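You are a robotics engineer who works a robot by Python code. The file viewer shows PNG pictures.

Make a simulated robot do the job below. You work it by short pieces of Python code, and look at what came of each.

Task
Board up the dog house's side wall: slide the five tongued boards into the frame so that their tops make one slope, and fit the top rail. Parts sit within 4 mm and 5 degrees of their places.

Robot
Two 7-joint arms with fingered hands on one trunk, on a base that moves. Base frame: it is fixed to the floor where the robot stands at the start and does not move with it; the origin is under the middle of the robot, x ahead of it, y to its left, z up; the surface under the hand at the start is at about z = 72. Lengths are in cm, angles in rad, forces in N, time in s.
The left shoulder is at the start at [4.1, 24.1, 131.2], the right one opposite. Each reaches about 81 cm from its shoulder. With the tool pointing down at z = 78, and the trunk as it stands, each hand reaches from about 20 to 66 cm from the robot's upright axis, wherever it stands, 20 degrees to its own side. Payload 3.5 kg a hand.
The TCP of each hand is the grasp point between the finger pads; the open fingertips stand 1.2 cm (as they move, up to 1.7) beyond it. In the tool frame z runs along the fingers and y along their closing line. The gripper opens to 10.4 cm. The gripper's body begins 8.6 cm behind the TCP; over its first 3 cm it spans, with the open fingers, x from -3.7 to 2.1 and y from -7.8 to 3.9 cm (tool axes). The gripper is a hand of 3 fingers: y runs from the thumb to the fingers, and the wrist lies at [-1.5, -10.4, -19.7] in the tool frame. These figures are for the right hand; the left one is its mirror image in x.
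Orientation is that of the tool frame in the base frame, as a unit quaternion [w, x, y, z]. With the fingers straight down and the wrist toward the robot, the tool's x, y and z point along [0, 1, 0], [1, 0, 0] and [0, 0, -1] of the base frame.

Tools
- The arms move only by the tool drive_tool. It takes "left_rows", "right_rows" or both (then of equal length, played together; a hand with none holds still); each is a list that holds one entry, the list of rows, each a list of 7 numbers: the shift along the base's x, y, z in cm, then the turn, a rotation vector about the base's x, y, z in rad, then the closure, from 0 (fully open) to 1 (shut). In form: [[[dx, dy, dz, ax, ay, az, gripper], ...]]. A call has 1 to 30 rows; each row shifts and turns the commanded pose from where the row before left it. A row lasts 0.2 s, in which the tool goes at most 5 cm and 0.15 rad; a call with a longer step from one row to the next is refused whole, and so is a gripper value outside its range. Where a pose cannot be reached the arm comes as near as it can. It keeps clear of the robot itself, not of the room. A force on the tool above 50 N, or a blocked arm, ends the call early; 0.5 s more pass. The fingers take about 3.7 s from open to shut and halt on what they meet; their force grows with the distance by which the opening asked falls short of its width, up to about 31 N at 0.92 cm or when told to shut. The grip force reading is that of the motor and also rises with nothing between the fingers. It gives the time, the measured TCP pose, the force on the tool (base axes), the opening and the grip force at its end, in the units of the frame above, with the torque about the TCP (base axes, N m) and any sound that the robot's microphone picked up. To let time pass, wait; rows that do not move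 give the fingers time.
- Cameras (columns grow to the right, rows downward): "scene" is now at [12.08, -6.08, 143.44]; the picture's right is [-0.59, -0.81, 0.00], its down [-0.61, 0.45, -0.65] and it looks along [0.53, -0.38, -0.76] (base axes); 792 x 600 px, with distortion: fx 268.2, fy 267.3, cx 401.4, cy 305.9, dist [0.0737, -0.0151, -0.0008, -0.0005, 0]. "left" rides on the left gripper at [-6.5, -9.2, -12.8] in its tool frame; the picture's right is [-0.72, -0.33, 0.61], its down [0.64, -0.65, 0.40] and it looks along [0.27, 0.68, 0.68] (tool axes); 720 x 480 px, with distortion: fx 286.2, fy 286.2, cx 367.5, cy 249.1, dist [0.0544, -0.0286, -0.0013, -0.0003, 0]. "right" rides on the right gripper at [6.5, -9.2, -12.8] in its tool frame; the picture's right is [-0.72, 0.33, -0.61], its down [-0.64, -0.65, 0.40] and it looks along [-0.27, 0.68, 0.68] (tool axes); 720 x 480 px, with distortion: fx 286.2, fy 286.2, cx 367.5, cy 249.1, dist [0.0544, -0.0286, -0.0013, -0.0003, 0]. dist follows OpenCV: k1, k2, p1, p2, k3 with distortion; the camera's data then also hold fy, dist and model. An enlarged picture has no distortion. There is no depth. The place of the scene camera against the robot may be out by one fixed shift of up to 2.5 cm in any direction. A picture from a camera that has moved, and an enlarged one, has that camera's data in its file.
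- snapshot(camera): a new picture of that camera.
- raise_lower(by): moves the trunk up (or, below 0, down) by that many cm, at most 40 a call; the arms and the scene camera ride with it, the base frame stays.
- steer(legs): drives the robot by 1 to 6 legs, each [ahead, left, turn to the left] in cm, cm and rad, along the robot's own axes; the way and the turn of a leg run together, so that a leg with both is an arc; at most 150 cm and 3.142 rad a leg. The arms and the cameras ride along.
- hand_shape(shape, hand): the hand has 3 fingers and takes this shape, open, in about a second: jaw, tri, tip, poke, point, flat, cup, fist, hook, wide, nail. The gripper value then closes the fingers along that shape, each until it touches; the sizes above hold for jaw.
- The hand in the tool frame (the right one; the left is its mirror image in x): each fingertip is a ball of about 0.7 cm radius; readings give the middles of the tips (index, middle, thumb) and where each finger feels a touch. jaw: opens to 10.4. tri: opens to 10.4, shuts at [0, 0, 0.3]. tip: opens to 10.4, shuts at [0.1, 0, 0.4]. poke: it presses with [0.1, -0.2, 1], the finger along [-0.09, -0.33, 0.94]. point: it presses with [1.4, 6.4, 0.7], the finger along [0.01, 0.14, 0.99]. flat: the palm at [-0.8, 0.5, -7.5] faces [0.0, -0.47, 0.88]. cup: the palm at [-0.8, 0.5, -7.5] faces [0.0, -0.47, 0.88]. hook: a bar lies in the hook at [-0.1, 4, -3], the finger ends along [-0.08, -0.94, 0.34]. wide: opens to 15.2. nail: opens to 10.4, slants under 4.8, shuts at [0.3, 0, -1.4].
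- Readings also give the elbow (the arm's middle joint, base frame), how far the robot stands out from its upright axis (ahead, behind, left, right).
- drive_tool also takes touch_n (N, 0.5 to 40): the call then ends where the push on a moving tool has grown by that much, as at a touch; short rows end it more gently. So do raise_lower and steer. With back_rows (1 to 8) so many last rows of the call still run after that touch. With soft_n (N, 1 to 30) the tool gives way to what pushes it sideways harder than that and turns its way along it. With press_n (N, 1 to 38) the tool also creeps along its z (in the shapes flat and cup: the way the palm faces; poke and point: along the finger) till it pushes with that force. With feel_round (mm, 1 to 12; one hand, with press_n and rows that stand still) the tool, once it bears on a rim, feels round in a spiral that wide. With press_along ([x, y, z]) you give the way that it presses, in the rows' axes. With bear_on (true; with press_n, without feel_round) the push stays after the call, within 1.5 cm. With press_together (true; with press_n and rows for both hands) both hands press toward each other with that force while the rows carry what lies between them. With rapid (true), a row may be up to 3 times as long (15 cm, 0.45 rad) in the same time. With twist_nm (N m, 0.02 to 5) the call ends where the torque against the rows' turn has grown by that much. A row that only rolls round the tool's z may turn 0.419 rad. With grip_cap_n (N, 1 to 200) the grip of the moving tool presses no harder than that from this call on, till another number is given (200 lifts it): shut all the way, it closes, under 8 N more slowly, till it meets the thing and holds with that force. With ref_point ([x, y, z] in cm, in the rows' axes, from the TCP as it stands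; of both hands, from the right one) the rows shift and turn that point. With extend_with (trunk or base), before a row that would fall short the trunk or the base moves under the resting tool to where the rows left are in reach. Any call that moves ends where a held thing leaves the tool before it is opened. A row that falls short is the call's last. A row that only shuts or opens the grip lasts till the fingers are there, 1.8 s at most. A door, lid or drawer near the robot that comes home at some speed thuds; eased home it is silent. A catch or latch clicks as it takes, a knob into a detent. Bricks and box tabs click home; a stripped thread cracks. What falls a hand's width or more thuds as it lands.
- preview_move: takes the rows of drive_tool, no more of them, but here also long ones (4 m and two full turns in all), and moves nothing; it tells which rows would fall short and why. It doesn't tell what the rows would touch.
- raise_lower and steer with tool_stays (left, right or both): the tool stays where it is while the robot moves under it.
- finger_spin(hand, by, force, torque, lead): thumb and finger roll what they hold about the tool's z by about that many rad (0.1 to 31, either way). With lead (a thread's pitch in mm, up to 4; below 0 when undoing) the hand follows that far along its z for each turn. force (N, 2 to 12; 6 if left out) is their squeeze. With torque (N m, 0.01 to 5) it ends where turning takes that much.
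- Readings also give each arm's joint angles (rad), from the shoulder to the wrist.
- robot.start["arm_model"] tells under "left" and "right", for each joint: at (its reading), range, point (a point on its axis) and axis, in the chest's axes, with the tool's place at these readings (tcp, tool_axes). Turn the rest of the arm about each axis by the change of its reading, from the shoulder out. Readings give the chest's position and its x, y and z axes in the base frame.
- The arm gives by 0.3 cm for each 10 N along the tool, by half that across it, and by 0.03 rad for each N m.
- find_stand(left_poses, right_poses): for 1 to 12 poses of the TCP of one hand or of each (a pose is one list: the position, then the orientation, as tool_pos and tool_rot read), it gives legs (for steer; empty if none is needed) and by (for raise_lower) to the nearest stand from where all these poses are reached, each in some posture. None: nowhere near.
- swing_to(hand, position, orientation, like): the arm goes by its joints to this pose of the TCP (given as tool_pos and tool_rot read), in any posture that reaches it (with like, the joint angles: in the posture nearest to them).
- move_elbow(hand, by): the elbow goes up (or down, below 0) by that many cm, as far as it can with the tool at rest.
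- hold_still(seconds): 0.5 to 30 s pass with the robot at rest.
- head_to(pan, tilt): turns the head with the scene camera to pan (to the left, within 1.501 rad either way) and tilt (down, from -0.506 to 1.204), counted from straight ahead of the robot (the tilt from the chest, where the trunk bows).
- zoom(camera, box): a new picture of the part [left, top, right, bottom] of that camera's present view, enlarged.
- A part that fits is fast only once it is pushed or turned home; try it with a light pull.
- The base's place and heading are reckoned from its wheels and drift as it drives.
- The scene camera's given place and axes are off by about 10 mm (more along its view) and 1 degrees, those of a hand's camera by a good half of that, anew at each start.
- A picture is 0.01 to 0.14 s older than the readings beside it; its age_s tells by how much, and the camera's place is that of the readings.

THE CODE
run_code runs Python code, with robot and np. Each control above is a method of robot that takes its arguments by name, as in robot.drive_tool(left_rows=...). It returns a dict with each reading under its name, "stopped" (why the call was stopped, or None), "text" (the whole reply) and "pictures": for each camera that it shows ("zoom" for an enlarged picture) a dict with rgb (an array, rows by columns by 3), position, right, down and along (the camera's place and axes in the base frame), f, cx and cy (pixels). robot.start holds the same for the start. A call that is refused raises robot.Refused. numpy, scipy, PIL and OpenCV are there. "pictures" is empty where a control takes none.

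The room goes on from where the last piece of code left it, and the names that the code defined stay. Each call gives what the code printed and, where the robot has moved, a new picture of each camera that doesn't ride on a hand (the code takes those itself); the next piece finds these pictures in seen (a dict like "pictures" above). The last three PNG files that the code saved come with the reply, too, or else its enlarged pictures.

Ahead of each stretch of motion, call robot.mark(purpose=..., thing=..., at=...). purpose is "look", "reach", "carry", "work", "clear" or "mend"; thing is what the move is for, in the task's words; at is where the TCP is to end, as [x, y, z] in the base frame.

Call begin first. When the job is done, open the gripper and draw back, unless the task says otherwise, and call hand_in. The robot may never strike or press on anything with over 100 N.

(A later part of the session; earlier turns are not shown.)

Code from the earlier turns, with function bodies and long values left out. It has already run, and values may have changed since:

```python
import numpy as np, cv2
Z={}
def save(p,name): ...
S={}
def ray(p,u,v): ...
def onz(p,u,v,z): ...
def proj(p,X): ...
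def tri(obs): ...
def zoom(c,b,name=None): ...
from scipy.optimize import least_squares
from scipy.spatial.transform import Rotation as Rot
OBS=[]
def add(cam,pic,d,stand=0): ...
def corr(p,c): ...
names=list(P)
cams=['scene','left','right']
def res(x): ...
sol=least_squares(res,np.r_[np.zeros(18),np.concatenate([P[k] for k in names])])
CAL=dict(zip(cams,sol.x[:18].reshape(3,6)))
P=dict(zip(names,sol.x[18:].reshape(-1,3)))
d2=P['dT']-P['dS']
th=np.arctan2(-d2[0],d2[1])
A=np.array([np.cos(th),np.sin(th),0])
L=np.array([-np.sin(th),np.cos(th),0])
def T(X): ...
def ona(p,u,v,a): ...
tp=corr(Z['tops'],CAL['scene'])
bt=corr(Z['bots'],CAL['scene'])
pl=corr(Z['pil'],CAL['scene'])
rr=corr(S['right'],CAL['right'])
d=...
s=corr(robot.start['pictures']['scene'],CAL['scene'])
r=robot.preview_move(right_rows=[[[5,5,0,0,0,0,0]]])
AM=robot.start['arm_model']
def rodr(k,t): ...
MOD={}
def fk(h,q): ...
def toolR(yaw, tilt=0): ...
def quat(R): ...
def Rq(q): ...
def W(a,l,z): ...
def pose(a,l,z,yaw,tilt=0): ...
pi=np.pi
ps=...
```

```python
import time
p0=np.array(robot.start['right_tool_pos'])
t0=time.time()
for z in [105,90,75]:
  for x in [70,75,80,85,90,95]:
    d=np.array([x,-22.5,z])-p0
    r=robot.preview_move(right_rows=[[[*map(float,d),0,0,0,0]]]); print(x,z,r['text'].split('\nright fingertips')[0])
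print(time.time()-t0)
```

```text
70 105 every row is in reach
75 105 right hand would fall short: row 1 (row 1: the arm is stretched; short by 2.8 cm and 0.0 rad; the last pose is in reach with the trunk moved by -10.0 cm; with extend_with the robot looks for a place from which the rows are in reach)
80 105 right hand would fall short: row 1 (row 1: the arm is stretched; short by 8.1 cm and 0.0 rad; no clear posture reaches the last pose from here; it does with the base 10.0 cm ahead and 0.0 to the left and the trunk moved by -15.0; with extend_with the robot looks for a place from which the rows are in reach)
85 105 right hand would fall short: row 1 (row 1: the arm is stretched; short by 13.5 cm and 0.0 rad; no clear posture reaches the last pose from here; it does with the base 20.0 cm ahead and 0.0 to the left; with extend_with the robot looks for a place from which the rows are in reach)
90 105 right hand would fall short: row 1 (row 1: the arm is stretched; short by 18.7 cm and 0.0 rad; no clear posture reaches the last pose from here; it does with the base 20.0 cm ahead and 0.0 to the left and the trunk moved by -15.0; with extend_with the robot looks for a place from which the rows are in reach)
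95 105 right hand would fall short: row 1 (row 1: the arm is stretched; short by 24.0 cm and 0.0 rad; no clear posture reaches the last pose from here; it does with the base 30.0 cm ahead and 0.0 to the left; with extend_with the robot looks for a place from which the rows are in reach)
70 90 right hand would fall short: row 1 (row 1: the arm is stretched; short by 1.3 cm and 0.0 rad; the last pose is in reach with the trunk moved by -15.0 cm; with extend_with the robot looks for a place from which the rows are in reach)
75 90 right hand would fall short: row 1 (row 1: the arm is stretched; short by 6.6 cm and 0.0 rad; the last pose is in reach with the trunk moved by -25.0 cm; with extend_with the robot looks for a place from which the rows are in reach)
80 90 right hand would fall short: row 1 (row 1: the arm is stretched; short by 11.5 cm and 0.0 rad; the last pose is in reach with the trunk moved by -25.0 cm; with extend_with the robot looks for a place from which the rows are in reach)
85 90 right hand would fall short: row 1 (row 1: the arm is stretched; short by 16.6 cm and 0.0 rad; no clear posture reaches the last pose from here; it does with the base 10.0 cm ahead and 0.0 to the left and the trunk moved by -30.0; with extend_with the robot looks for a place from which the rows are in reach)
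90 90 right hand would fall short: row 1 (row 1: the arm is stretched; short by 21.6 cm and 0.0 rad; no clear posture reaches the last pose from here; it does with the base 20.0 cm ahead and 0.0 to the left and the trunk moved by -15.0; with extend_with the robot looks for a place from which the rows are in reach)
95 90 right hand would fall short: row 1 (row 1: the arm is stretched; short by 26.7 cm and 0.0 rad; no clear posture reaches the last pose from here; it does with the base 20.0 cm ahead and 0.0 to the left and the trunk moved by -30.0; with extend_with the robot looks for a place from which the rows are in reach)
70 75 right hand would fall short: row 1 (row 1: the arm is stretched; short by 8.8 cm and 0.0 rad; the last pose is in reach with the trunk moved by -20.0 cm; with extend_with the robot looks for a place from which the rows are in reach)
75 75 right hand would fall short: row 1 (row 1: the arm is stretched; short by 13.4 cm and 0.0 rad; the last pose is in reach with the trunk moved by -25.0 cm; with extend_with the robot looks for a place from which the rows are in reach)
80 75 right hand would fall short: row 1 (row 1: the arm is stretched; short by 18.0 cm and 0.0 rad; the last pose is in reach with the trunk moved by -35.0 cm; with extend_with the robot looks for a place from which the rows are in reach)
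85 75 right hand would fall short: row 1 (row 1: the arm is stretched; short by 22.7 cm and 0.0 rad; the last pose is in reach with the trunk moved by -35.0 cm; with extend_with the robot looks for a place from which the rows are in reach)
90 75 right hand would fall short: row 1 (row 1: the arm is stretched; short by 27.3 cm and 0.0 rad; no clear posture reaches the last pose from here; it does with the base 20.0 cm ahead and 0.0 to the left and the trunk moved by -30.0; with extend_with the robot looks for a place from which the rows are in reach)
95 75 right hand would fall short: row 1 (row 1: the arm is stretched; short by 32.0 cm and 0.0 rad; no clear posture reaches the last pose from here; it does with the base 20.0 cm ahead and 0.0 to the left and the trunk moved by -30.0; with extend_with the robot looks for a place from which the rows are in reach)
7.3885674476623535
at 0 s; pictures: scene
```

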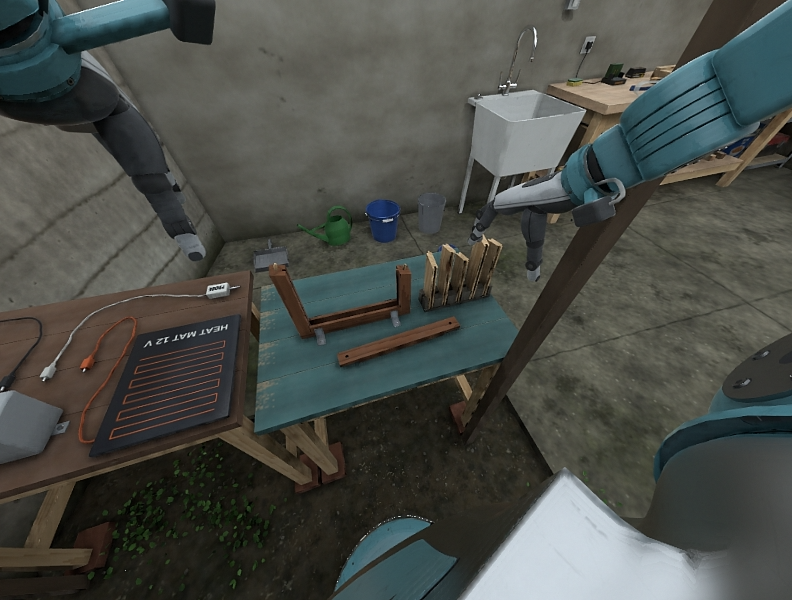

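```python
def Rx(t): return rodr([1,0,0],t)
def Ry(t): return rodr([0,1,0],t)
def Rz(t): return rodr([0,0,1],t)
ZERO={h:fk(h,np.zeros(7)) for h in AM}
SG={'left':1,'right':-1}
U0=np.array([2.87,0,-30.16]); F0=np.array([-2.87,0,-27.84])
def wrap(x): return (x+pi)%(2*pi)-pi
def ik_all(h,p,R,n=48):
    # chest frame; returns arrays q, elbow, wrist
    sg=SG[h]; Sh=np.array([2,24.05*sg,0]); p0,R0=ZERO[h][:2]
    Rh=R@R0.T; w=p-Rh@(p0-np.array([2,24.05*sg,-58.])); v=w-Sh; D=np.linalg.norm(v)
    lu,lf=np.linalg.norm(U0),np.linalg.norm(F0); c=(D*D-lu*lu-lf*lf)/(2*lu*lf)
    if abs(c)>1: return np.zeros((0,7)),np.zeros((0,3)),w
    q4=np.arccos(c)+np.arctan2(2.87,30.16)+np.arctan2(2.87,27.84)
    R4=Ry(-q4); v0=U0+R4@F0
    Ra=Rot.align_vectors([v/D],[v0/D])[0].as_matrix()
    Rs=Rot.from_rotvec(np.linspace(0,2*pi,n,endpoint=False)[:,None]*v/D).as_matrix()@Ra
    e=Rot.from_matrix(Rs).as_euler('YXZ'); f=Rot.from_matrix(np.transpose(Rs@R4,(0,2,1))@Rh).as_euler('ZYZ')
    Q=[];E=[]
    for e_ in (e,np.c_[e[:,0]+pi,pi-e[:,1],e[:,2]+pi]):
        for f_ in (f,np.c_[f[:,0]+pi,-f[:,1],f[:,2]+pi]):
            Q.append(wrap(np.c_[-e_[:,0],sg*e_[:,1],sg*e_[:,2],np.full(n,q4),sg*f_[:,0],-f_[:,1],sg*f_[:,2]])); E.append(Sh+Rs@U0)
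    Q=np.vstack(Q);E=np.vstack(E); rg=MOD[h]['rng']; ok=((Q>rg[:,0])&(Q<rg[:,1])).all(1)
    return Q[ok],E[ok],w
import warnings; warnings.filterwarnings('ignore')
Q,E,w=ik_all('right',MOD['right']['tcp'],MOD['right']['R'],360); i=np.argmin(np.abs(Q-MOD['right']['at']).sum(1)); print(Q[i],MOD['right']['at'])
PIL=np.array([41.6,-43.5])
def segd(a,b,p):
    d=b-a; t=np.clip(((p-a)*d).sum(-1)/((d*d).sum(-1)+1e-9),0,1); return np.linalg.norm(a+t[...,None]*d-p,axis=-1)
def chestT(st):
    a,l,hd,d=st; return np.array([a,l,0])+Rz(hd)@np.array([2.06+.33*d,0,131.36-d]),Rz(hd)@Ry(.058+.0095*d)
def score(h,st,ps,full=False):
    a,l,z,yaw,tilt=ps; c,Rc=chestT(st) if len(st)==4 else st
    Q,E,w=ik_all(h,Rc.T@(np.array([a,l,z])-c),Rc.T@toolR(yaw,tilt))
    if len(Q)==0: return (-9,None) if full else -9
    rg=MOD[h]['rng']; jm=np.minimum(Q-rg[:,0],rg[:,1]-Q).min(1)
    Sh=np.array([2,24.05*SG[h],0]); reach=58.2-np.linalg.norm(w-Sh)
    Ew=E@Rc.T+c; ww=Rc@w+c; Sw=Rc@Sh+c
    cl=np.minimum(segd(Sw[None,:2],Ew[:,:2],PIL),segd(Ew[:,:2],ww[None,:2],PIL))-3-6
    sc=np.minimum(np.minimum(jm/.2,cl/6),reach/3); i=np.argmax(sc)
    return (sc[i],dict(q=Q[i],elbow=Ew[i],cl=cl[i],jm=jm[i],reach=reach,clmin=cl.min())) if full else sc[i]
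RL={1:-29,2:-34.05,3:-39.1,4:-44.1,5:-49.15}; ORD=[4,2,5,1,3]
def opts(st,b,tilts=(0,.35,.7)):
    k=ORD.index(b); z=93-1.5*k; lf=7-5.77*k; turn=pi/2 if b in(4,1) else -pi/2; out=[]
    for h in ('right','left'):
        for y in (pi/2,-pi/2):
            for t in tilts:
                tl=t*(-1 if y>0 else 1)
                s1=score(h,st,(71.7,RL[b],z,y,tl))
                if s1<0: continue
                s2=min(score(h,st,(72,lf,z,y+turn,tl)),score(h,st,(72,lf,z+(20 if b==3 else 5),y+turn,tl)))
                out.append((round(min(s1,s2),2),h,int(np.sign(y)),t))
    return sorted(out,reverse=True)
print(toolR(-pi/2,.35)[:,2],toolR(pi/2,-.35)[:,2])
t0=time.time(); RES=[]
for a in (18,23):
  for l in (-20,-14,-8,-2,4):
    for hd in (-.9,-.6,-.3,0,.3,.6):
      for d in (10,20):
        st=(a,l,hd,d); o={}
        for b in (5,4,2,1,3):
            o[b]=opts(st,b)
            if not o[b] or o[b][0][0]<0: break
        else: RES.append((min(v[0][0] for v in o.values()),st,o))
RES.sort(key=lambda x:-x[0]); print(time.time()-t0)
for r in RES[:14]:
    print(r[0],r[1]); 
    for b in ORD: print('   ',b,[(float(x[0]),)+x[1:] for x in r[2][b][:5]])
```

```text
2 [(1.86, 'right', -1, 0), (1.79, 'right', 1, 0.35), (1.26, 'right', 1, 0), (1.25, 'right', 1, 0.7), (1.06, 'right', -1, 0.35)]
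    5 [(1.99, 'right', -1, 0), (1.48, 'right', 1, 0.35), (1.33, 'right', -1, 0.35), (1.06, 'right', 1, 0.7), (0.7, 'right', 1, 0)]
    1 [(1.99, 'right', 1, 0), (1.81, 'right', 1, 0.35), (1.66, 'right', 1, 0.7), (0.74, 'right', -1, 0.7), (0.45, 'right', -1, 0)]
    3 [(1.54, 'right', -1, 0), (1.23, 'right', -1, 0.35), (0.8, 'right', -1, 0.7), (0.75, 'right', 1, 0.7), (0.37, 'right', 1, 0.35)]
1.52 (23, -2, 0.6, 10)
    4 [(2.3, 'right', 1, 0), (2.22, 'right', 1, 0.35), (1.96, 'right', 1, 0.7), (1.29, 'right', -1, 0), (0.41, 'right', -1, 0.35)]
    2 [(1.52, 'right', 1, 0.35), (1.23, 'right', -1, 0), (1.05, 'right', 1, 0.7), (0.51, 'right', 1, 0), (0.21, 'right', -1, 0.35)]
    5 [(2.45, 'right', -1, 0), (1.75, 'right', -1, 0.35), (1.06, 'right', -1, 0.7), (0.95, 'right', 1, 0.7), (0.75, 'right', 1, 0.35)]
    1 [(2.14, 'right', 1, 0), (2.08, 'right', 1, 0.35), (1.66, 'right', 1, 0.7), (0.08, 'right', -1, 0.7), (-9.0, 'right', -1, 0.35)]
    3 [(1.87, 'right', -1, 0), (0.97, 'right', -1, 0.35), (0.72, 'right', -1, 0.7), (-9.0, 'right', 1, 0.7), (-9.0, 'right', 1, 0.35)]
1.51 (23, -8, 0.6, 10)
    4 [(1.73, 'right', 1, 0), (1.71, 'right', 1, 0.35), (1.53, 'right', 1, 0.7), (1.36, 'right', -1, 0), (0.33, 'right', -1, 0.35)]
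    2 [(1.64, 'right', 1, 0.35), (1.37, 'right', 1, 0), (1.2, 'right', 1, 0.7), (1.12, 'right', -1, 0), (0.07, 'right', -1, 0.35)]
    5 [(1.79, 'right', -1, 0), (1.55, 'right', 1, 0.35), (1.03, 'right', 1, 0.7), (1.03, 'right', -1, 0.35), (0.72, 'right', -1, 0.7)]
    1 [(1.72, 'right', 1, 0), (1.54, 'right', 1, 0.35), (1.02, 'right', 1, 0.7), (0.04, 'right', -1, 0), (-9.0, 'right', -1, 0.7)]
    3 [(1.51, 'right', -1, 0), (0.68, 'right', 1, 0.7), (0.63, 'right', -1, 0.35), (0.32, 'right', -1, 0.7), (-9.0, 'right', 1, 0.35)]
1.43 (18, -20, -0.9, 10)
    4 [(1.43, 'left', 1, 0.35), (1.15, 'left', 1, 0.7), (1.13, 'left', 1, 0), (0.89, 'left', -1, 0), (0.1, 'left', -1, 0.35)]
    2 [(2.45, 'left', -1, 0), (1.25, 'left', -1, 0.35), (1.12, 'left', 1, 0.35), (0.92, 'left', 1, 0.7), (0.56, 'left', -1, 0.7)]
    5 [(2.81, 'left', -1, 0), (2.7, 'left', -1, 0.35), (1.69, 'left', -1, 0.7), (1.02, 'left', 1, 0.7), (0.49, 'left', 1, 0.35)]
    1 [(1.73, 'left', 1, 0), (1.32, 'left', 1, 0.35), (1.06, 'left', 1, 0.7), (0.42, 'left', -1, 0.7), (-9.0, 'left', -1, 0.35)]
    3 [(2.12, 'left', -1, 0.35), (1.95, 'left', -1, 0), (1.57, 'left', -1, 0.7), (-9.0, 'left', 1, 0.7), (-9.0, 'left', 1, 0.35)]
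1.41 (18, -20, -0.3, 10)
    4 [(1.41, 'left', -1, 0.7), (1.31, 'left', -1, 0), (1.21, 'left', -1, 0.35), (-9.0, 'right', 1, 0.7), (-9.0, 'right', 1, 0.35)]
    2 [(1.5, 'left', -1, 0.35), (1.49, 'left', -1, 0.7), (1.23, 'left', -1, 0), (0.41, 'left', 1, 0.7), (0.4, 'left', 1, 0.35)]
    5 [(1.69, 'left', -1, 0.7), (1.52, 'left', -1, 0.35), (0.02, 'left', -1, 0), (-9.0, 'right', 1, 0.7), (-9.0, 'right', 1, 0.35)]
    1 [(2.02, 'left', -1, 0.35), (1.66, 'left', -1, 0), (1.38, 'left', -1, 0.7), (0.79, 'left', 1, 0.35), (0.45, 'left', 1, 0)]
    3 [(1.5, 'left', -1, 0.7), (1.48, 'left', -1, 0.35), (0.91, 'left', -1, 0), (-9.0, 'right', 1, 0.7), (-9.0, 'right', 1, 0.35)]
1.38 (23, -2, 0.3, 10)
    4 [(1.62, 'right', 1, 0.35), (1.45, 'right', -1, 0), (1.34, 'right', 1, 0.7), (1.32, 'right', -1, 0.35), (0.83, 'right', 1, 0)]
    2 [(1.95, 'right', 1, 0.35), (1.89, 'right', 1, 0), (1.46, 'right', 1, 0.7), (0.92, 'right', -1, 0), (0.47, 'right', -1, 0.35)]
    5 [(1.9, 'right', -1, 0), (1.31, 'right', 1, 0.35), (1.29, 'right', -1, 0.35), (1.28, 'right', 1, 0), (1.13, 'right', 1, 0.7)]
    1 [(1.74, 'right', 1, 0), (1.42, 'right', 1, 0.35), (1.11, 'right', 1, 0.7), (0.85, 'right', -1, 0.7), (0.85, 'right', -1, 0)]
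    3 [(1.38, 'right', 1, 0.7), (1.2, 'right', -1, 0), (0.81, 'right', 1, 0.35), (0.71, 'right', -1, 0.35), (0.41, 'right', 1, 0)]
1.37 (23, -20, -0.9, 10)
    4 [(1.37, 'left', 1, 0), (1.32, 'left', 1, 0.35), (0.93, 'left', 1, 0.7), (0.24, 'left', -1, 0), (-9.0, 'right', 1, 0.7)]
    2 [(1.53, 'left', -1, 0), (1.09, 'left', 1, 0.7), (0.5, 'left', 1, 0.35), (0.47, 'left', -1, 0.35), (-9.0, 'left', 1, 0)]
    5 [(2.71, 'left', -1, 0), (2.59, 'left', -1, 0.35), (1.69, 'left', -1, 0.7), (0.84, 'left', 1, 0.7), (-9.0, 'right', 1, 0.7)]
    1 [(1.7, 'left', 1, 0), (1.52, 'left', 1, 0.35), (0.86, 'left', 1, 0.7), (-9.0, 'left', -1, 0.35), (-9.0, 'left', -1, 0)]
    3 [(2.29, 'left', -1, 0), (1.4, 'left', -1, 0.35), (1.03, 'left', -1, 0.7), (-9.0, 'right', 1, 0.7), (-9.0, 'left', 1, 0.7)]
1.35 (18, 4, 0.6, 20)
    4 [(1.85, 'right', 1, 0.35), (1.39, 'right', 1, 0.7), (0.9, 'right', 1, 0), (0.53, 'right', -1, 0), (-9.0, 'right', -1, 0.7)]
    2 [(1.67, 'right', -1, 0), (0.73, 'right', 1, 0.7), (0.67, 'right', -1, 0.35), (0.64, 'right', 1, 0.35), (-9.0, 'right', 1, 0)]
    5 [(1.81, 'right', -1, 0), (1.1, 'right', -1, 0.35), (0.7, 'right', 1, 0.7), (0.4, 'right', -1, 0.7), (0.06, 'right', 1, 0.35)]
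    1 [(2.19, 'right', 1, 0.35), (1.97, 'right', 1, 0), (1.66, 'right', 1, 0.7), (-9.0, 'right', -1, 0.35), (-9.0, 'right', -1, 0)]
    3 [(1.35, 'right', -1, 0.35), (1.05, 'right', -1, 0), (0.77, 'right', -1, 0.7), (-9.0, 'right', 1, 0.7), (-9.0, 'right', 1, 0.35)]
1.35 (23, 4, 0, 20)
    4 [(1.46, 'right', 1, 0.35), (1.4, 'right', 1, 0.7), (1.08, 'right', -1, 0.35), (1.07, 'right', -1, 0), (0.88, 'right', -1, 0.7)]
    2 [(1.79, 'right', 1, 0.35), (1.59, 'right', 1, 0), (1.06, 'right', 1, 0.7), (0.4, 'right', -1, 0), (-9.0, 'right', -1, 0.7)]
    5 [(1.35, 'right', -1, 0), (1.18, 'right', 1, 0.35), (1.14, 'right', 1, 0.7), (0.74, 'right', 1, 0), (0.5, 'right', -1, 0.35)]
    1 [(1.4, 'right', 1, 0), (1.24, 'right', 1, 0.7), (1.24, 'right', 1, 0.35), (0.66, 'right', -1, 0), (0.44, 'right', -1, 0.35)]
    3 [(1.39, 'right', 1, 0.7), (0.64, 'right', 1, 0.35), (0.39, 'right', 1, 0), (0.14, 'right', -1, 0), (-9.0, 'right', -1, 0.7)]
1.34 (18, -8, 0.6, 10)
    4 [(1.86, 'right', -1, 0), (1.51, 'right', 1, 0.35), (1.36, 'right', 1, 0.7), (1.16, 'right', -1, 0.35), (0.8, 'right', 1, 0)]
    2 [(1.83, 'right', 1, 0.35), (1.77, 'right', 1, 0), (1.31, 'right', 1, 0.7), (1.24, 'right', -1, 0), (0.43, 'right', -1, 0.35)]
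    5 [(1.78, 'right', -1, 0), (1.3, 'right', 1, 0.35), (1.27, 'right', 1, 0), (1.23, 'right', -1, 0.35), (1.07, 'right', 1, 0.7)]
    1 [(1.6, 'right', 1, 0), (1.3, 'right', 1, 0.35), (1.17, 'right', 1, 0.7), (0.84, 'right', -1, 0), (0.76, 'right', -1, 0.7)]
    3 [(1.34, 'right', -1, 0), (0.8, 'right', 1, 0.35), (0.79, 'right', -1, 0.35), (0.74, 'right', 1, 0.7), (0.65, 'right', -1, 0.7)]
1.34 (18, 4, 0.3, 10)
    4 [(2.22, 'right', -1, 0), (2.03, 'right', -1, 0.35), (1.67, 'right', -1, 0.7), (1.45, 'right', 1, 0.7), (1.28, 'right', 1, 0.35)]
    2 [(2.12, 'right', 1, 0.35), (1.9, 'right', 1, 0), (1.56, 'right', 1, 0.7), (1.11, 'right', -1, 0), (0.1, 'right', -1, 0.35)]
    5 [(1.6, 'right', -1, 0), (1.1, 'right', 1, 0.7), (0.78, 'right', -1, 0.35), (0.7, 'right', 1, 0.35), (-9.0, 'right', -1, 0.7)]
    1 [(1.88, 'right', 1, 0.35), (1.7, 'right', 1, 0), (1.61, 'right', -1, 0.7), (1.46, 'right', -1, 0.35), (1.41, 'right', 1, 0.7)]
    3 [(1.34, 'right', 1, 0.7), (0.86, 'right', -1, 0), (0.82, 'right', 1, 0.35), (0.69, 'right', -1, 0.35), (0.31, 'right', 1, 0)]
1.13 (23, 4, 0.3, 10)
    4 [(1.93, 'right', -1, 0), (1.92, 'right', 1, 0.35), (1.77, 'right', 1, 0), (1.68, 'right', 1, 0.7), (1.15, 'right', -1, 0.35)]
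    2 [(1.87, 'right', 1, 0.35), (1.3, 'right', 1, 0.7), (1.29, 'right', -1, 0), (1.24, 'right', 1, 0), (1.19, 'right', -1, 0.35)]
    5 [(2.14, 'right', -1, 0), (1.45, 'right', 1, 0.35), (1.45, 'right', -1, 0.35), (1.13, 'right', 1, 0.7), (0.48, 'right', -1, 0.7)]
    1 [(1.9, 'right', 1, 0), (1.86, 'right', 1, 0.35), (1.42, 'right', 1, 0.7), (0.83, 'right', -1, 0.7), (0.53, 'right', -1, 0.35)]
    3 [(1.13, 'right', -1, 0), (0.75, 'right', 1, 0.7), (0.54, 'right', -1, 0.35), (0.42, 'right', 1, 0.35), (0.31, 'right', 1, 0)]
at 0 s; pictures: none, as the robot has not moved
```

```python
def detail(h,st,ps):
    a,l,z,yaw,tilt=ps; c,Rc=chestT(st) if len(st)==4 else st
    Q,E,w=ik_all(h,Rc.T@(np.array([a,l,z])-c),Rc.T@toolR(yaw,tilt),120)
    k=Q[:,1]<pi/2+.1; k&=Q[:,0]>-.3; Q=Q[k];E=E[k]
    if len(Q)==0: return 'none'
    rg=MOD[h]['rng']; jm=np.minimum(Q-rg[:,0],rg[:,1]-Q).min(1); Sh=np.array([2,24.05*SG[h],0])
    Ew=E@Rc.T+c; ww=Rc@w+c; Sw=Rc@Sh+c
    cl=np.minimum(segd(Sw[None,:2],Ew[:,:2],PIL),segd(Ew[:,:2],ww[None,:2],PIL))-9
    i=np.argmin((((Q-rg.mean(1))/(rg[:,1]-rg[:,0]))**2).sum(1))
    return 'D %.1f q %s elb %s cl %.1f (%.1f..%.1f) jm %.2f/%.2f'%(np.linalg.norm(w-Sh),np.round(Q[i],1),np.round(Ew[i]),cl[i],cl.min(),cl.max(),jm[i],jm.max())
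for st in [(21,0,.3,12),(22,4,.3,16),(23,5,.1,18)]:
    print(st)
    for n,ps in [('4r',(71.7,-44.1,93,-pi/2,0)),('4r t',(71.7,-44.1,93,-pi/2,.25)),('4f',(72,7,93,0,0)),('2r',(71.7,-34,91.5,pi/2,-.0)),('5r',(71.7,-49.1,90,pi/2,0)),('5r t',(71.7,-49.1,90,pi/2,-.3)),('5f t',(72,-4.5,90,0,-.3)),('1r',(71.7,-29,88.5,-pi/2,0)),('1f',(72,-10,88.5,0,0)),('3r',(71.7,-39.1,87,pi/2,0)),('3f hi',(72,-16,106,0,0)),('3f',(72,-16,88,0,0)),('rail',(59,-15.6,73,0,0)),('railf',(72,-5,96,0,.25)),('pT',(72,11.5,100,0,.25)),('pS',(72,-21,92,0,.25))]:
        print('  ',n,detail('right',st,ps))
```

```text
(21, 0, 0.3, 12)
   4r D 37.4 q [ 0.7  0.2  0.7  1.9 -0.8 -1.9  0.6] elb [ 53. -23.  94.] cl 13.0 (-6.3..14.6) jm 0.06/0.34
   4r t D 33.2 q [ 0.5  0.1  0.7  2.1 -0.6 -1.9  0.8] elb [ 49. -23.  92.] cl 11.9 (-8.5..14.6) jm 0.14/0.34
   4f D 37.3 q [ 1.   0.2 -0.9  2.   0.2 -2.   1.2] elb [ 59. -19.  99.] cl 14.3 (13.5..14.6) jm 0.01/0.56
   2r D 45.1 q [ 0.4  1.6 -0.5  1.6 -0.8  1.2  1.6] elb [ 47. -49. 120.] cl -6.0 (-6.9..14.3) jm 0.85/0.88
   5r D 54.8 q [ 0.7  1.5 -0.8  0.9 -0.9  1.6  1.2] elb [ 49. -48. 116.] cl -4.6 (-4.8..8.8) jm 0.43/0.50
   5r t D 51.1 q [-0.3  1.1  0.7  1.2 -1.3  1.6  1.2] elb [ 42. -48. 108.] cl -8.1 (-9.0..9.7) jm 0.41/0.41
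   5f t D 34.4 q [ 0.5  0.  -0.5  2.1 -0.5 -2.   0.3] elb [ 48. -16.  91.] cl 14.6 (11.5..14.6) jm 0.02/0.43
   1r D 36.2 q [ 1.3  1.2 -1.4  2.  -2.1  2.  -0.5] elb [ 56. -42. 114.] cl 2.5 (2.5..14.6) jm 0.02/0.29
   1f D 29.4 q [ 0.6  0.8 -0.7  2.3  0.4 -1.7  1.2] elb [ 53. -37. 101.] cl 3.6 (3.6..14.6) jm 0.23/0.23
   3r D 48.9 q [ 0.4  1.6 -0.7  1.3 -0.8  1.2  1.4] elb [ 47. -49. 117.] cl -5.7 (-6.8..13.2) jm 0.79/0.79
   3f hi D 26.9 q [ 1.2  1.1 -0.7  2.4  1.  -1.9  1.2] elb [ 56. -42. 114.] cl 2.5 (-0.4..3.8) jm 0.13/0.13
   3f D 28.3 q [ 0.5  1.1 -0.6  2.3  0.5 -1.5  1.2] elb [ 50. -43. 105.] cl -1.3 (-2.2..14.6) jm 0.19/0.19
   rail D 29.5 q [-0.2  0.8 -0.5  2.3 -0.2 -1.3  1.2] elb [ 35. -41.  97.] cl -2.4 (-8.4..7.9) jm 0.23/0.23
   railf D 27.8 q [ 0.9  0.9 -0.8  2.3  0.6 -1.6  1.4] elb [ 57. -37. 105.] cl 5.5 (5.2..14.6) jm 0.16/0.16
   pT D 36.5 q [ 1.2  0.3 -1.   2.   0.5 -1.9  1.5] elb [ 63. -19. 106.] cl 14.1 (13.5..14.6) jm 0.12/0.52
   pS D 27.9 q [ 0.4  1.7 -0.6  2.3  0.7 -0.8  1.5] elb [ 47. -49. 120.] cl -6.3 (-9.0..14.6) jm 0.17/0.17
(22, 4, 0.3, 16)
   4r D 36.7 q [ 0.9  0.2  0.9  2.  -1.  -1.9  0.3] elb [ 59. -18.  93.] cl 18.0 (8.8..18.5) jm 0.15/0.44
   4r t D 32.6 q [ 0.8  0.1  1.   2.2 -0.7 -1.8  0.5] elb [ 56. -17.  91.] cl 16.6 (-8.3..16.7) jm 0.20/0.36
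   4f D 32.1 q [ 1.3  0.5 -1.2  2.2  0.6 -2.   1.6] elb [ 66. -21. 104.] cl 17.3 (17.1..18.5) jm 0.01/0.34
   2r D 45.3 q [-0.2  1.3  0.6  1.6 -1.2  1.7  1.8] elb [ 46. -44. 107.] cl -5.5 (-5.5..18.1) jm 0.35/0.45
   5r D 56.1 q [ 0.7  1.5 -0.7  0.8 -0.9  1.8  1.1] elb [ 50. -44. 113.] cl -1.2 (-1.3..10.8) jm 0.26/0.30
   5r t D 52.6 q [-0.3  1.2  0.9  1.1 -1.3  1.8  1.1] elb [ 44. -45. 106.] cl -7.0 (-7.0..12.1) jm 0.24/0.45
   5f t D 29.1 q [ 1.5  0.8 -1.5  2.3  0.7 -2.   1.5] elb [ 65. -28. 108.] cl 14.7 (14.7..18.5) jm 0.01/0.22
   1r D 33.0 q [ 0.7 -0.1  0.5  2.1 -1.1 -2.   0.7] elb [52. -9. 89.] cl 18.5 (3.1..18.5) jm 0.03/0.19
   1f D 25.0 q [ 0.7  1.1 -0.6  2.5  0.6 -1.7  1.3] elb [ 55. -38. 102.] cl 4.8 (4.7..18.5) jm 0.06/0.06
   3r D 49.2 q [ 1.4  1.7 -1.5  1.3 -0.8  1.4  1.3] elb [ 47. -45. 115.] cl -4.5 (-5.4..16.8) jm 0.66/0.66
   3f hi D 25.9 q [ 1.2  1.3 -0.4  2.4  1.2 -1.9  1.1] elb [ 55. -41. 112.] cl 3.7 (-0.0..5.0) jm 0.09/0.09
   3f D 24.7 q [ 0.5  1.4 -0.5  2.5  0.6 -1.4  1.3] elb [ 51. -43. 109.] cl -0.7 (-2.1..18.5) jm 0.05/0.05
   rail D 24.6 q [-0.2  1.1 -0.6  2.5 -0.2 -1.3  1.5] elb [ 42. -43. 101.] cl -8.3 (-8.3..6.2) jm 0.04/0.04
   railf D 24.1 q [ 1.   1.1 -0.6  2.5  0.8 -1.6  1.5] elb [ 57. -37. 105.] cl 6.9 (6.2..10.9) jm 0.02/0.02
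   pT D 32.1 q [ 1.4  0.4 -1.   2.2  0.7 -2.   1.6] elb [ 67. -19. 105.] cl 17.8 (17.0..18.5) jm 0.04/0.34
   pS D 26.4 q [-0.2  0.9  0.6  2.4  1.  -1.4  0.7] elb [ 41. -42.  99.] cl -6.9 (-7.4..16.7) jm 0.11/0.11
(23, 5, 0.1, 18)
   4r D 38.3 q [ 0.9  0.1  0.6  1.9 -0.9 -2.   0.5] elb [ 57. -21.  92.] cl 15.3 (-6.5..17.3) jm 0.03/0.30
   4r t D 33.9 q [ 0.7  0.2  0.6  2.1 -0.6 -2.   0.7] elb [ 52. -24.  89.] cl 12.9 (-8.7..16.7) jm 0.00/0.33
   4f D 35.2 q [ 1.4  0.3 -1.2  2.   0.6 -2.   1.5] elb [ 64. -21. 103.] cl 15.9 (15.4..17.3) jm 0.02/0.47
   2r D 46.3 q [ 1.   1.4 -0.7  1.5 -1.1  1.6  1.8] elb [ 45. -46. 109.] cl -6.4 (-6.5..16.5) jm 0.45/0.61
   5r D 56.4 q [ 1.3  1.2 -0.9  0.7 -1.3  1.9  1.2] elb [ 50. -44. 109.] cl -2.2 (-2.5..8.5) jm 0.11/0.32
   5r t D 52.6 q [ 0.8  1.5 -0.6  1.1 -0.9  1.5  1.1] elb [ 42. -47. 111.] cl -8.7 (-9.0..10.4) jm 0.50/0.55
   5f t D 31.9 q [ 1.6  0.5 -1.5  2.2  0.7 -2.   1.4] elb [ 63. -28. 107.] cl 12.9 (12.9..17.3) jm 0.01/0.33
   1r D 35.2 q [ 0.8 -0.2  0.3  2.  -1.2 -2.   0.7] elb [ 52. -10.  89.] cl 17.3 (2.4..17.3) jm 0.01/0.25
   1f D 27.4 q [ 1.   0.8 -0.8  2.4  0.6 -1.8  1.2] elb [ 54. -36.  97.] cl 4.9 (4.5..17.3) jm 0.15/0.15
   3r D 49.7 q [ 1.   1.3 -0.7  1.3 -1.1  1.6  1.5] elb [ 45. -46. 108.] cl -6.2 (-6.2..15.0) jm 0.45/0.61
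   3f hi D 29.2 q [ 1.5  1.  -0.7  2.3  1.2 -1.9  1.1] elb [ 56. -40. 110.] cl 3.7 (-3.3..4.3) jm 0.08/0.22
   3f D 26.8 q [ 0.9  1.  -0.7  2.4  0.7 -1.6  1.1] elb [ 49. -42. 100.] cl -1.3 (-1.3..17.3) jm 0.13/0.13
   rail D 24.2 q [-0.1  0.9 -0.6  2.5 -0.1 -1.3  1.1] elb [ 34. -41.  94.] cl -1.7 (-8.5..17.3) jm 0.03/0.03
   railf D 27.1 q [ 1.2  0.8 -0.9  2.4  0.9 -1.7  1.4] elb [ 57. -36. 102.] cl 6.6 (5.0..10.3) jm 0.14/0.14
   pT D 35.5 q [ 1.5  0.2 -1.1  2.   0.8 -1.9  1.6] elb [ 65. -20. 106.] cl 16.2 (15.2..17.3) jm 0.12/0.48
   pS D 28.0 q [ 0.7  1.5 -0.5  2.3  1.1 -1.   1.1] elb [ 42. -47. 111.] cl -8.6 (-9.0..16.7) jm 0.17/0.17
at 0 s; pictures: none, as the robot has not moved
```

```python
def sols(h,cT,ps,n=48):
    a,l,z,yaw,tilt=ps; c,Rc=cT
    Q,E,w=ik_all(h,Rc.T@(np.array([a,l,z])-c),Rc.T@toolR(yaw,tilt),n)
    if len(Q)==0: return None
    rg=MOD[h]['rng']; jm=np.minimum(Q-rg[:,0],rg[:,1]-Q).min(1); Sh=np.array([2,24.05*SG[h],0])
    Ew=E@Rc.T+c; ww=Rc@w+c; Sw=Rc@Sh+c
    cl=np.minimum(segd(Sw[None,:2],Ew[:,:2],PIL),segd(Ew[:,:2],ww[None,:2],PIL))-9
    return dict(Q=Q,E=Ew,jm=jm,cl=cl,D=np.linalg.norm(w-Sh))
def dp(h,cT,path,full=False,n=48):
    SS=[]
    for ps in path:
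        s_=sols(h,cT,ps,n)
        if s_ is None: return (-9,-9) 
        SS.append(s_)
    V=SS[0]['jm']; back=[]
    for s0,s1 in zip(SS,SS[1:]):
        dq=np.abs(s0['Q'][:,None]-s1['Q'][None]).max(2)
        M=np.where(dq<.65,V[:,None],-9)-1e-3*dq; back.append(M.argmax(0)); V=np.minimum(M.max(0),s1['jm'])
    sc=min(V.max(),(58.2-max(s_['D'] for s_ in SS))/10); cl=min(s_['cl'].min() for s_ in SS)
    if full:
        i=V.argmax(); idx=[i]
        for b in back[::-1]: i=b[i]; idx.append(i)
        for s_,i,ps in zip(SS,idx[::-1],path): print('     ',np.round(ps,1),np.round(s_['Q'][i],1),np.round(s_['E'][i]),'D %.0f cl %.0f/%.0f n %d'%(s_['D'],s_['cl'][i],s_['cl'].min(),len(s_['Q'])))
    return sc,cl
def bpath(b,y,t):
    k=ORD.index(b); z=93-1.5*k; lf=7-5.77*k; turn=pi/2 if b in(4,1) else -pi/2; tl=t*(-1 if y>0 else 1)
    p0=np.array([71.7,RL[b],z+6,y,tl]); p1=np.array([72,lf,z+(20 if b==3 else 5),y+turn,tl])
    return [p0-[0,0,6,0,0]]+[p0+(p1-p0)*u for u in np.linspace(0,1,5)]+([p1-[0,0,10,0,0]] if b==3 else [])+[np.array([72,lf,z,y+turn,tl])]
def evalst(h,st):
    cT=chestT(st); o={}
    for b in (5,3,2,4,1):
        c=[]
        for y in (pi/2,-pi/2):
            for t in (0,.25,.5):
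                sc,cl=dp(h,cT,bpath(b,y,t))
                if sc>0 and cl>0: c.append((round(float(sc),2),round(float(cl)),int(np.sign(y)),t))
        if not c: return None
        o[b]=sorted(c,reverse=True)
    o['rail']=[tuple(np.round(dp(h,cT,[(59,-15.6,73,0,0),(62,-12,85,0,.1),(67,-8,95,0,.2),(72,-5,101,0,.25),(72,3,101,0,.25),(72,11,101,0,.25)]),2).tolist())]
    return o
t0=time.time(); RES=[]
for h,sts in (('left',[(a,l,hd,d) for a in (12,16,20) for l in (-34,-28,-22) for hd in (-.7,-.5,-.3,-.1) for d in (0,10)]),('right',[(a,l,hd,d) for a in (13,17) for l in (8,13,18) for hd in (.335,.6) for d in (0,10)])):
    for st in sts:
        if np.hypot(st[0]-41.6,st[1]+43.5)<30: continue
        o=evalst(h,st)
        if o: RES.append((min(v[0][0] for v in o.values()),h,st,o))
RES.sort(key=lambda x:-x[0]); print(time.time()-t0)
for h in ('left','right'):
  for r in [r for r in RES if r[1]==h][:6 if h=='left' else 3]:
    print(r[:3])
    for b in ORD+['rail']: print('   ',b,r[3][b][:6])
```

```text
2.9474806785583496
(0.2, 'left', (16, -22, -0.3, 10))
    4 [(0.3, 15, -1, 0.25), (0.27, 12, -1, 0.5)]
    2 [(0.26, 18, -1, 0.25), (0.21, 18, -1, 0), (0.15, 17, -1, 0.5)]
    5 [(0.31, 13, -1, 0.25), (0.17, 11, -1, 0.5)]
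    1 [(0.43, 18, -1, 0.25), (0.41, 18, -1, 0.5), (0.39, 18, -1, 0), (0.18, 14, 1, 0.25), (0.13, 16, 1, 0)]
    3 [(0.28, 15, -1, 0.5), (0.22, 15, -1, 0.25), (0.12, 17, -1, 0)]
    rail [(0.2, 18.29)]
(0.18, 'left', (20, -22, -0.5, 0))
    4 [(0.29, 13, -1, 0), (0.22, 13, -1, 0.25), (0.22, 11, -1, 0.5)]
    2 [(0.38, 15, -1, 0.25), (0.38, 15, -1, 0), (0.18, 14, -1, 0.5)]
    5 [(0.34, 11, -1, 0.25), (0.16, 13, -1, 0), (0.1, 9, -1, 0.5)]
    1 [(0.4, 18, -1, 0.25), (0.38, 18, -1, 0.5), (0.36, 14, -1, 0), (0.31, 10, 1, 0.25), (0.25, 12, 1, 0), (0.11, 7, 1, 0.5)]
    3 [(0.39, 14, -1, 0.25), (0.29, 14, -1, 0), (0.2, 14, -1, 0.5)]
    rail [(0.18, 14.95)]
(0.17, 'left', (12, -22, -0.5, 10))
    4 [(0.39, 10, -1, 0), (0.3, 10, -1, 0.25), (0.25, 9, -1, 0.5)]
    2 [(0.2, 12, -1, 0.25), (0.19, 10, -1, 0)]
    5 [(0.25, 8, -1, 0.25), (0.19, 10, -1, 0), (0.15, 7, -1, 0.5)]
    1 [(0.39, 10, -1, 0.25), (0.37, 15, -1, 0.5), (0.37, 10, -1, 0), (0.22, 9, 1, 0), (0.18, 8, 1, 0.25), (0.09, 7, 1, 0.5)]
    3 [(0.25, 11, -1, 0.5), (0.18, 11, -1, 0.25), (0.12, 10, -1, 0)]
    rail [(0.17, 10.65)]
(0.17, 'left', (16, -22, -0.7, 0))
    4 [(0.32, 6, -1, 0), (0.24, 6, -1, 0.25), (0.21, 5, -1, 0.5)]
    2 [(0.37, 6, -1, 0), (0.3, 5, -1, 0.25), (0.2, 7, -1, 0.5), (0.12, 6, 1, 0), (0.0, 5, 1, 0.25)]
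    5 [(0.37, 7, -1, 0.25), (0.33, 5, -1, 0), (0.07, 6, -1, 0.5)]
    1 [(0.38, 5, -1, 0.5), (0.37, 5, -1, 0.25), (0.36, 6, -1, 0), (0.34, 6, 1, 0.25), (0.34, 6, 1, 0), (0.17, 6, 1, 0.5)]
    3 [(0.35, 5, -1, 0.25), (0.33, 6, -1, 0), (0.14, 6, -1, 0.5)]
    rail [(0.17, 5.43)]
(0.13, 'left', (12, -28, -0.5, 10))
    4 [(0.44, 5, -1, 0), (0.32, 4, -1, 0.25), (0.24, 5, -1, 0.5), (0.08, 5, 1, 0.25), (0.06, 4, 1, 0.5)]
    2 [(0.22, 5, 1, 0), (0.14, 5, -1, 0), (0.07, 5, -1, 0.25)]
    5 [(0.2, 5, -1, 0), (0.17, 4, -1, 0.25)]
    1 [(0.36, 5, -1, 0), (0.34, 5, -1, 0.25), (0.3, 5, -1, 0.5), (0.24, 5, 1, 0), (0.19, 5, 1, 0.25), (0.15, 3, 1, 0.5)]
    3 [(0.13, 5, -1, 0.25), (0.13, 1, 1, 0.5), (0.1, 5, -1, 0), (0.09, 6, -1, 0.5), (0.02, 3, 1, 0.25)]
    rail [(0.14, 5.11)]
(0.13, 'left', (20, -22, -0.1, 10))
    4 [(0.32, 14, -1, 0.5), (0.29, 17, -1, 0.25)]
    2 [(0.26, 21, -1, 0.25), (0.24, 22, -1, 0), (0.15, 19, -1, 0.5)]
    5 [(0.13, 13, -1, 0.5), (0.03, 16, -1, 0.25)]
    1 [(0.49, 22, -1, 0.25), (0.43, 23, -1, 0), (0.4, 20, -1, 0.5), (0.05, 14, 1, 0.25)]
    3 [(0.23, 16, -1, 0.5), (0.18, 19, -1, 0.25), (0.04, 21, -1, 0)]
    rail [(0.25, 21.1)]
(0.24, 'right', (17, 13, 0.6, 0))
    4 [(0.29, 1, -1, 0), (0.26, 0, -1, 0.5), (0.24, 0, -1, 0.25)]
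    2 [(0.34, 3, -1, 0), (0.26, 1, -1, 0.25), (0.14, 1, -1, 0.5)]
    5 [(0.39, 3, -1, 0), (0.31, 0, -1, 0.25)]
    1 [(0.44, 1, -1, 0.5), (0.43, 1, -1, 0.25), (0.41, 3, -1, 0), (0.36, 2, 1, 0.25), (0.08, 6, 1, 0)]
    3 [(0.31, 1, -1, 0.25), (0.29, 3, -1, 0), (0.23, 1, -1, 0.5)]
    rail [(0.24, 1.09)]
(0.24, 'right', (17, 18, 0.6, 0))
    4 [(0.32, 4, -1, 0.5), (0.29, 6, -1, 0), (0.28, 5, -1, 0.25)]
    2 [(0.39, 7, -1, 0), (0.29, 6, -1, 0.25), (0.23, 5, -1, 0.5)]
    5 [(0.29, 5, -1, 0.25), (0.21, 3, -1, 0.5), (0.07, 9, -1, 0)]
    1 [(0.54, 5, -1, 0.5), (0.52, 6, -1, 0.25), (0.47, 6, -1, 0), (0.06, 8, 1, 0.25), (0.06, 4, 1, 0.5)]
    3 [(0.24, 6, -1, 0.25), (0.21, 5, -1, 0.5), (0.18, 8, -1, 0)]
    rail [(0.26, 5.37)]
(0.21, 'right', (13, 18, 0.6, 10))
    4 [(0.24, 5, -1, 0.5), (0.22, 7, -1, 0), (0.22, 6, -1, 0.25)]
    2 [(0.34, 8, -1, 0), (0.3, 7, -1, 0.5), (0.25, 7, -1, 0.25)]
    5 [(0.35, 5, -1, 0.25), (0.22, 3, -1, 0.5), (0.15, 10, -1, 0)]
    1 [(0.43, 7, -1, 0.5), (0.43, 7, -1, 0.25), (0.38, 7, -1, 0), (0.18, 8, 1, 0.25), (0.16, 4, 1, 0.5)]
    3 [(0.37, 6, -1, 0.5), (0.33, 7, -1, 0.25), (0.28, 8, -1, 0)]
    rail [(0.21, 7.37)]
at 0 s; pictures: none, as the robot has not moved
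```

```python
t0=time.time(); RES=[]
for st in [(a,l,hd,d) for a in (17,19,21,23) for l in (-28,-24,-20,-16,-12) for hd in (-.75,-.6,-.45,-.3) for d in (0,5,10)]:
        if np.hypot(st[0]-41.6,st[1]+43.5)<30.5: continue
        o=evalst('left',st)
        if o: RES.append((min(o[b][0][0] for b in ORD),'left',st,o))
RES.sort(key=lambda x:-x[0]); print(time.time()-t0)
for r in RES[:8]:
    print(r[:3])
    for b in ORD+['rail']: print('   ',b,r[3][b][:6])
cT=chestT((20,-21,-.55,0))
for b,y,t in [(4,-pi/2,0),(2,-pi/2,0),(5,-pi/2,.2),(1,-pi/2,0),(3,-pi/2,.2)]:
    print(b,y,t); print(dp('left',cT,bpath(b,y,t),True,96))
```

```text
9, 8, -1, 0), (0.32, 7, -1, 0.25), (0.21, 8, -1, 0.5), (0.15, 7, 1, 0)]
    5 [(0.37, 8, -1, 0.25), (0.3, 8, -1, 0), (0.07, 7, -1, 0.5)]
    1 [(0.39, 7, -1, 0.5), (0.39, 7, -1, 0.25), (0.38, 8, -1, 0), (0.35, 8, 1, 0), (0.31, 7, 1, 0.25), (0.12, 6, 1, 0.5)]
    3 [(0.34, 8, -1, 0.25), (0.27, 8, -1, 0), (0.16, 8, -1, 0.5)]
    rail [(0.19, 8.73)]
(0.31, 'left', (17, -24, -0.45, 5))
    4 [(0.32, 12, -1, 0), (0.24, 11, -1, 0.25), (0.2, 10, -1, 0.5)]
    2 [(0.31, 13, -1, 0), (0.25, 13, -1, 0.25), (0.16, 13, -1, 0.5)]
    5 [(0.36, 10, -1, 0.25), (0.28, 11, -1, 0), (0.18, 8, -1, 0.5)]
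    1 [(0.36, 14, -1, 0.25), (0.35, 15, -1, 0.5), (0.33, 12, -1, 0), (0.29, 9, 1, 0.25), (0.28, 13, 1, 0), (0.17, 7, 1, 0.5)]
    3 [(0.34, 12, -1, 0.25), (0.25, 12, -1, 0), (0.23, 12, -1, 0.5)]
    rail [(0.14, 13.42)]
(0.31, 'left', (17, -20, -0.45, 5))
    4 [(0.31, 15, -1, 0), (0.25, 13, -1, 0.25), (0.24, 12, -1, 0.5)]
    2 [(0.33, 16, -1, 0.25), (0.31, 16, -1, 0), (0.2, 17, -1, 0.5)]
    5 [(0.35, 12, -1, 0.25), (0.18, 10, -1, 0.5), (0.03, 14, -1, 0)]
    1 [(0.41, 17, -1, 0.25), (0.36, 17, -1, 0), (0.35, 19, -1, 0.5), (0.26, 11, 1, 0.25), (0.14, 13, 1, 0), (0.04, 8, 1, 0.5)]
    3 [(0.33, 15, -1, 0.25), (0.27, 14, -1, 0.5), (0.21, 15, -1, 0)]
    rail [(0.18, 17.54)]
(0.29, 'left', (17, -24, -0.75, 0))
    4 [(0.29, 3, -1, 0), (0.19, 3, -1, 0.25), (0.14, 4, -1, 0.5), (0.09, 2, 1, 0.25)]
    2 [(0.34, 3, -1, 0.25), (0.34, 3, -1, 0), (0.22, 3, -1, 0.5), (0.1, 3, 1, 0), (0.03, 3, 1, 0.25)]
    5 [(0.44, 4, -1, 0), (0.32, 3, -1, 0.25), (0.03, 3, -1, 0.5)]
    1 [(0.35, 3, 1, 0), (0.33, 3, 1, 0.25), (0.29, 4, -1, 0), (0.29, 3, -1, 0.25), (0.28, 4, 1, 0.5), (0.28, 3, -1, 0.5)]
    3 [(0.32, 3, -1, 0), (0.31, 3, -1, 0.25), (0.16, 3, -1, 0.5), (0.07, 2, 1, 0.25), (0.07, 1, 1, 0.5)]
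    rail [(0.1, 3.54)]
(0.28, 'left', (17, -20, -0.6, 0))
    4 [(0.33, 10, -1, 0), (0.27, 12, -1, 0.25), (0.26, 11, -1, 0.5)]
    2 [(0.4, 11, -1, 0.25), (0.39, 12, -1, 0), (0.21, 11, -1, 0.5)]
    5 [(0.37, 10, -1, 0.25), (0.08, 8, -1, 0.5), (0.06, 11, -1, 0)]
    1 [(0.44, 10, -1, 0.25), (0.4, 11, -1, 0), (0.39, 18, -1, 0.5), (0.22, 9, 1, 0.25), (0.15, 11, 1, 0), (0.0, 7, 1, 0.5)]
    3 [(0.28, 12, -1, 0.25), (0.18, 11, -1, 0), (0.16, 12, -1, 0.5)]
    rail [(0.22, 11.49)]
(0.28, 'left', (21, -20, -0.45, 0))
    4 [(0.28, 16, -1, 0), (0.24, 14, -1, 0.25), (0.24, 13, -1, 0.5)]
    2 [(0.42, 18, -1, 0), (0.41, 18, -1, 0.25), (0.13, 17, -1, 0.5)]
    5 [(0.29, 13, -1, 0.25), (0.15, 10, -1, 0.5)]
    1 [(0.44, 19, -1, 0.25), (0.38, 19, -1, 0), (0.35, 20, -1, 0.5), (0.26, 11, 1, 0.25), (0.07, 14, 1, 0), (0.02, 9, 1, 0.5)]
    3 [(0.33, 16, -1, 0.25), (0.23, 15, -1, 0.5), (0.21, 17, -1, 0)]
    rail [(0.19, 18.32)]
(0.27, 'left', (17, -20, -0.3, 10))
    4 [(0.28, 16, -1, 0.25), (0.26, 13, -1, 0.5)]
    2 [(0.29, 19, -1, 0.25), (0.25, 19, -1, 0), (0.19, 18, -1, 0.5)]
    5 [(0.27, 14, -1, 0.25), (0.22, 11, -1, 0.5)]
    1 [(0.43, 20, -1, 0.25), (0.37, 20, -1, 0), (0.36, 20, -1, 0.5), (0.21, 14, 1, 0.25), (0.07, 16, 1, 0), (0.02, 11, 1, 0.5)]
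    3 [(0.29, 15, -1, 0.5), (0.25, 17, -1, 0.25), (0.15, 18, -1, 0)]
    rail [(0.19, 21.23)]
(0.26, 'left', (19, -20, -0.6, 0))
    4 [(0.26, 12, -1, 0), (0.2, 12, -1, 0.25), (0.19, 11, -1, 0.5)]
    2 [(0.42, 12, -1, 0), (0.41, 13, -1, 0.25), (0.15, 14, -1, 0.5)]
    5 [(0.32, 11, -1, 0.25), (0.19, 12, -1, 0), (0.13, 9, -1, 0.5)]
    1 [(0.37, 18, -1, 0.5), (0.37, 12, -1, 0.25), (0.33, 12, -1, 0), (0.33, 9, 1, 0.25), (0.28, 11, 1, 0), (0.17, 7, 1, 0.5)]
    3 [(0.44, 12, -1, 0.25), (0.35, 12, -1, 0), (0.24, 13, -1, 0.5)]
    rail [(0.16, 12.3)]
4 -1.5707963267948966 0
      [ 71.7 -44.1  93.   -1.6   0. ] [ 1.3  0.4 -1.6  1.1  1.6 -0.7 -0.4] [ 64.  -9. 121.] D 52 cl 24/13 n 88
      [ 71.7 -44.1  99.   -1.6   0. ] [ 1.1  0.4 -1.1  1.3  1.2 -1.  -0.3] [ 63.  -8. 118.] D 50 cl 24/13 n 87
      [ 71.8 -31.3  98.8  -1.2   0. ] [ 0.6  0.6 -0.5  1.8  0.8 -1.3 -0. ] [ 57.   2. 110.] D 40 cl 27/16 n 77
      [ 71.8 -18.6  98.5  -0.8   0. ] [ 0.2  0.3  0.2  2.1  0.5 -1.6 -0.2] [ 45.   2. 103.] D 33 cl 32/14 n 88
      [71.9 -5.8 98.2 -0.4  0. ] [ 0.2 -0.1  0.7  2.3  0.2 -1.7 -0.5] [ 41.  -6. 101.] D 30 cl 29/14 n 118
      [72.  7. 98.  0.  0.] [ 0.1  0.1  0.9  2.2  0.3 -1.7 -0.3] [ 40.   1. 101.] D 31 cl 32/19 n 196
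      [72.  7. 93.  0.  0.] [ 0.1 -0.   1.   2.1  0.2 -1.5 -0.4] [ 39.  -3. 101.] D 33 cl 31/19 n 157
(np.float64(0.2529019665461121), np.float64(13.257784169914707))
2 -1.5707963267948966 0
      [ 71.7 -34.   91.5  -1.6   0. ] [ 0.5  0.3 -0.3  1.5 -2.3  1.3  2.4] [ 54.  -4. 107.] D 47 cl 28/15 n 88
      [ 71.7 -34.   97.5  -1.6   0. ] [ 0.6  0.3 -0.3  1.6 -2.3  1.5  2.5] [ 55.  -5. 108.] D 45 cl 28/14 n 89
      [ 71.8 -25.2  97.2  -2.    0. ] [ 0.7  0.7 -0.6  1.5 -1.7  1.4  2.1] [ 59.   5. 113.] D 46 cl 32/14 n 87
      [ 71.8 -16.4  97.   -2.4   0. ] [ 1.   1.  -1.1  1.5 -1.2  1.4  1.6] [ 62.  10. 121.] D 47 cl 32/16 n 83
      [71.9 -7.6 96.8 -2.7  0. ] [ 1.3  1.1 -1.6  1.4 -1.   1.5  1.1] [ 62.  12. 126.] D 48 cl 32/20 n 82
      [72.   1.2 96.5 -3.1  0. ] [ 1.6  1.2 -2.1  1.4 -1.   1.6  0.6] [ 62.  13. 130.] D 49 cl 32/23 n 87
      [72.   1.2 91.5 -3.1  0. ] [ 1.5  1.1 -2.1  1.2 -1.   1.5  0.5] [ 63.  11. 128.] D 51 cl 32/24 n 82
(np.float64(0.4316031737136291), np.float64(13.698099562398973))
5 -1.5707963267948966 0.2
      [ 71.7 -49.2  90.   -1.6   0.2] [ 1.2  0.2 -1.5  1.   1.2 -0.6 -0.2] [ 61. -13. 118.] D 54 cl 19/11 n 80
      [ 71.7 -49.2  96.   -1.6   0.2] [ 1.1  0.3 -1.3  1.2  1.  -0.9 -0.2] [ 62. -12. 118.] D 51 cl 19/11 n 69
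      [ 71.8 -38.   95.8  -2.    0.2] [ 1.   0.6 -1.1  1.4  1.4 -1.  -0.9] [ 62.  -2. 116.] D 48 cl 27/14 n 89
      [ 71.8 -26.8  95.5  -2.4   0.2] [ 1.1  0.9 -1.3  1.5  1.9 -1.1 -1.5] [ 63.   6. 120.] D 47 cl 32/14 n 79
      [ 71.9 -15.7  95.2  -2.7   0.2] [ 1.1  1.  -1.3  1.4  2.  -1.4 -2.1] [ 62.  10. 122.] D 48 cl 32/17 n 82
      [72.  -4.5 95.  -3.1  0.2] [ 1.3  1.2 -1.6  1.3  2.1 -1.6 -2.6] [ 62.  13. 126.] D 49 cl 32/23 n 72
      [72.  -4.5 90.  -3.1  0.2] [ 0.9  1.1 -1.2  1.2  1.9 -1.6 -2.6] [ 61.  12. 121.] D 51 cl 32/24 n 84
(np.float64(0.368939825042391), np.float64(11.347713845448148))
1 -1.5707963267948966 0
      [ 71.7 -29.   88.5  -1.6   0. ] [ 1.1  0.8 -1.5  1.5  1.5 -0.6 -0.5] [ 63.   5. 120.] D 47 cl 31/14 n 97
      [ 71.7 -29.   94.5  -1.6   0. ] [ 1.3  0.9 -1.6  1.6  1.6 -0.6 -0.4] [ 64.   6. 124.] D 44 cl 31/13 n 93
      [ 71.8 -24.3  94.2  -1.2   0. ] [ 0.8  1.  -1.1  1.9  1.  -0.8  0.2] [ 60.  12. 119.] D 39 cl 31/14 n 83
      [ 71.8 -19.7  94.   -0.8   0. ] [ 0.4  1.1 -0.7  2.   0.6 -1.   0.6] [ 56.  15. 117.] D 35 cl 31/14 n 79
      [ 71.9 -15.   93.8  -0.4   0. ] [ 0.1  1.  -0.5  2.1  0.4 -1.2  1. ] [ 52.  16. 114.] D 33 cl 31/13 n 73
      [ 72.  -10.3  93.5   0.    0. ] [-0.   0.9 -0.3  2.2  0.2 -1.4  1.2] [ 49.  16. 112.] D 32 cl 31/13 n 71
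      [ 72.  -10.3  88.5   0.    0. ] [-0.   0.8 -0.3  2.1  0.1 -1.3  1.2] [ 48.  15. 110.] D 35 cl 31/14 n 48
(np.float64(0.3277788972670283), np.float64(13.250415173471549))
3 -1.5707963267948966 0.2
      [ 71.7 -39.1  87.   -1.6   0.2] [ 1.1  0.5 -1.5  1.4  1.  -0.6 -0.1] [ 63.  -4. 117.] D 49 cl 22/14 n 81
      [ 71.7 -39.1  93.   -1.6   0.2] [ 0.9  0.5 -1.1  1.5  0.9 -0.9 -0.3] [ 61.  -2. 114.] D 46 cl 22/14 n 79
      [ 71.8 -33.3  96.5  -2.    0.2] [ 0.9  0.7 -1.   1.6  1.4 -1.  -0.9] [ 62.   3. 116.] D 45 cl 29/15 n 89
      [ 71.8 -27.6 100.   -2.4   0.2] [ 1.2  0.9 -1.4  1.5  1.9 -1.1 -1.4] [ 64.   6. 124.] D 46 cl 32/13 n 79
      [ 71.9 -21.8 103.5  -2.7   0.2] [ 1.5  1.  -1.6  1.5  2.2 -1.3 -1.9] [ 65.   7. 128.] D 47 cl 32/14 n 76
      [ 72.  -16.1 107.   -3.1   0.2] [ 1.8  0.9 -2.   1.4  2.4 -1.6 -2.3] [ 65.   7. 134.] D 48 cl 32/16 n 76
      [ 72.  -16.1  97.   -3.1   0.2] [ 1.5  0.9 -1.8  1.3  2.2 -1.5 -2.4] [ 65.   5. 127.] D 50 cl 32/17 n 76
      [ 72.  -16.1  87.   -3.1   0.2] [ 1.1  0.8 -1.5  1.   2.  -1.5 -2.6] [ 63.   2. 120.] D 54 cl 32/20 n 100
(np.float64(0.44302204836395226), np.float64(13.46162186093731))
at 0 s; pictures: none, as the robot has not moved
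```

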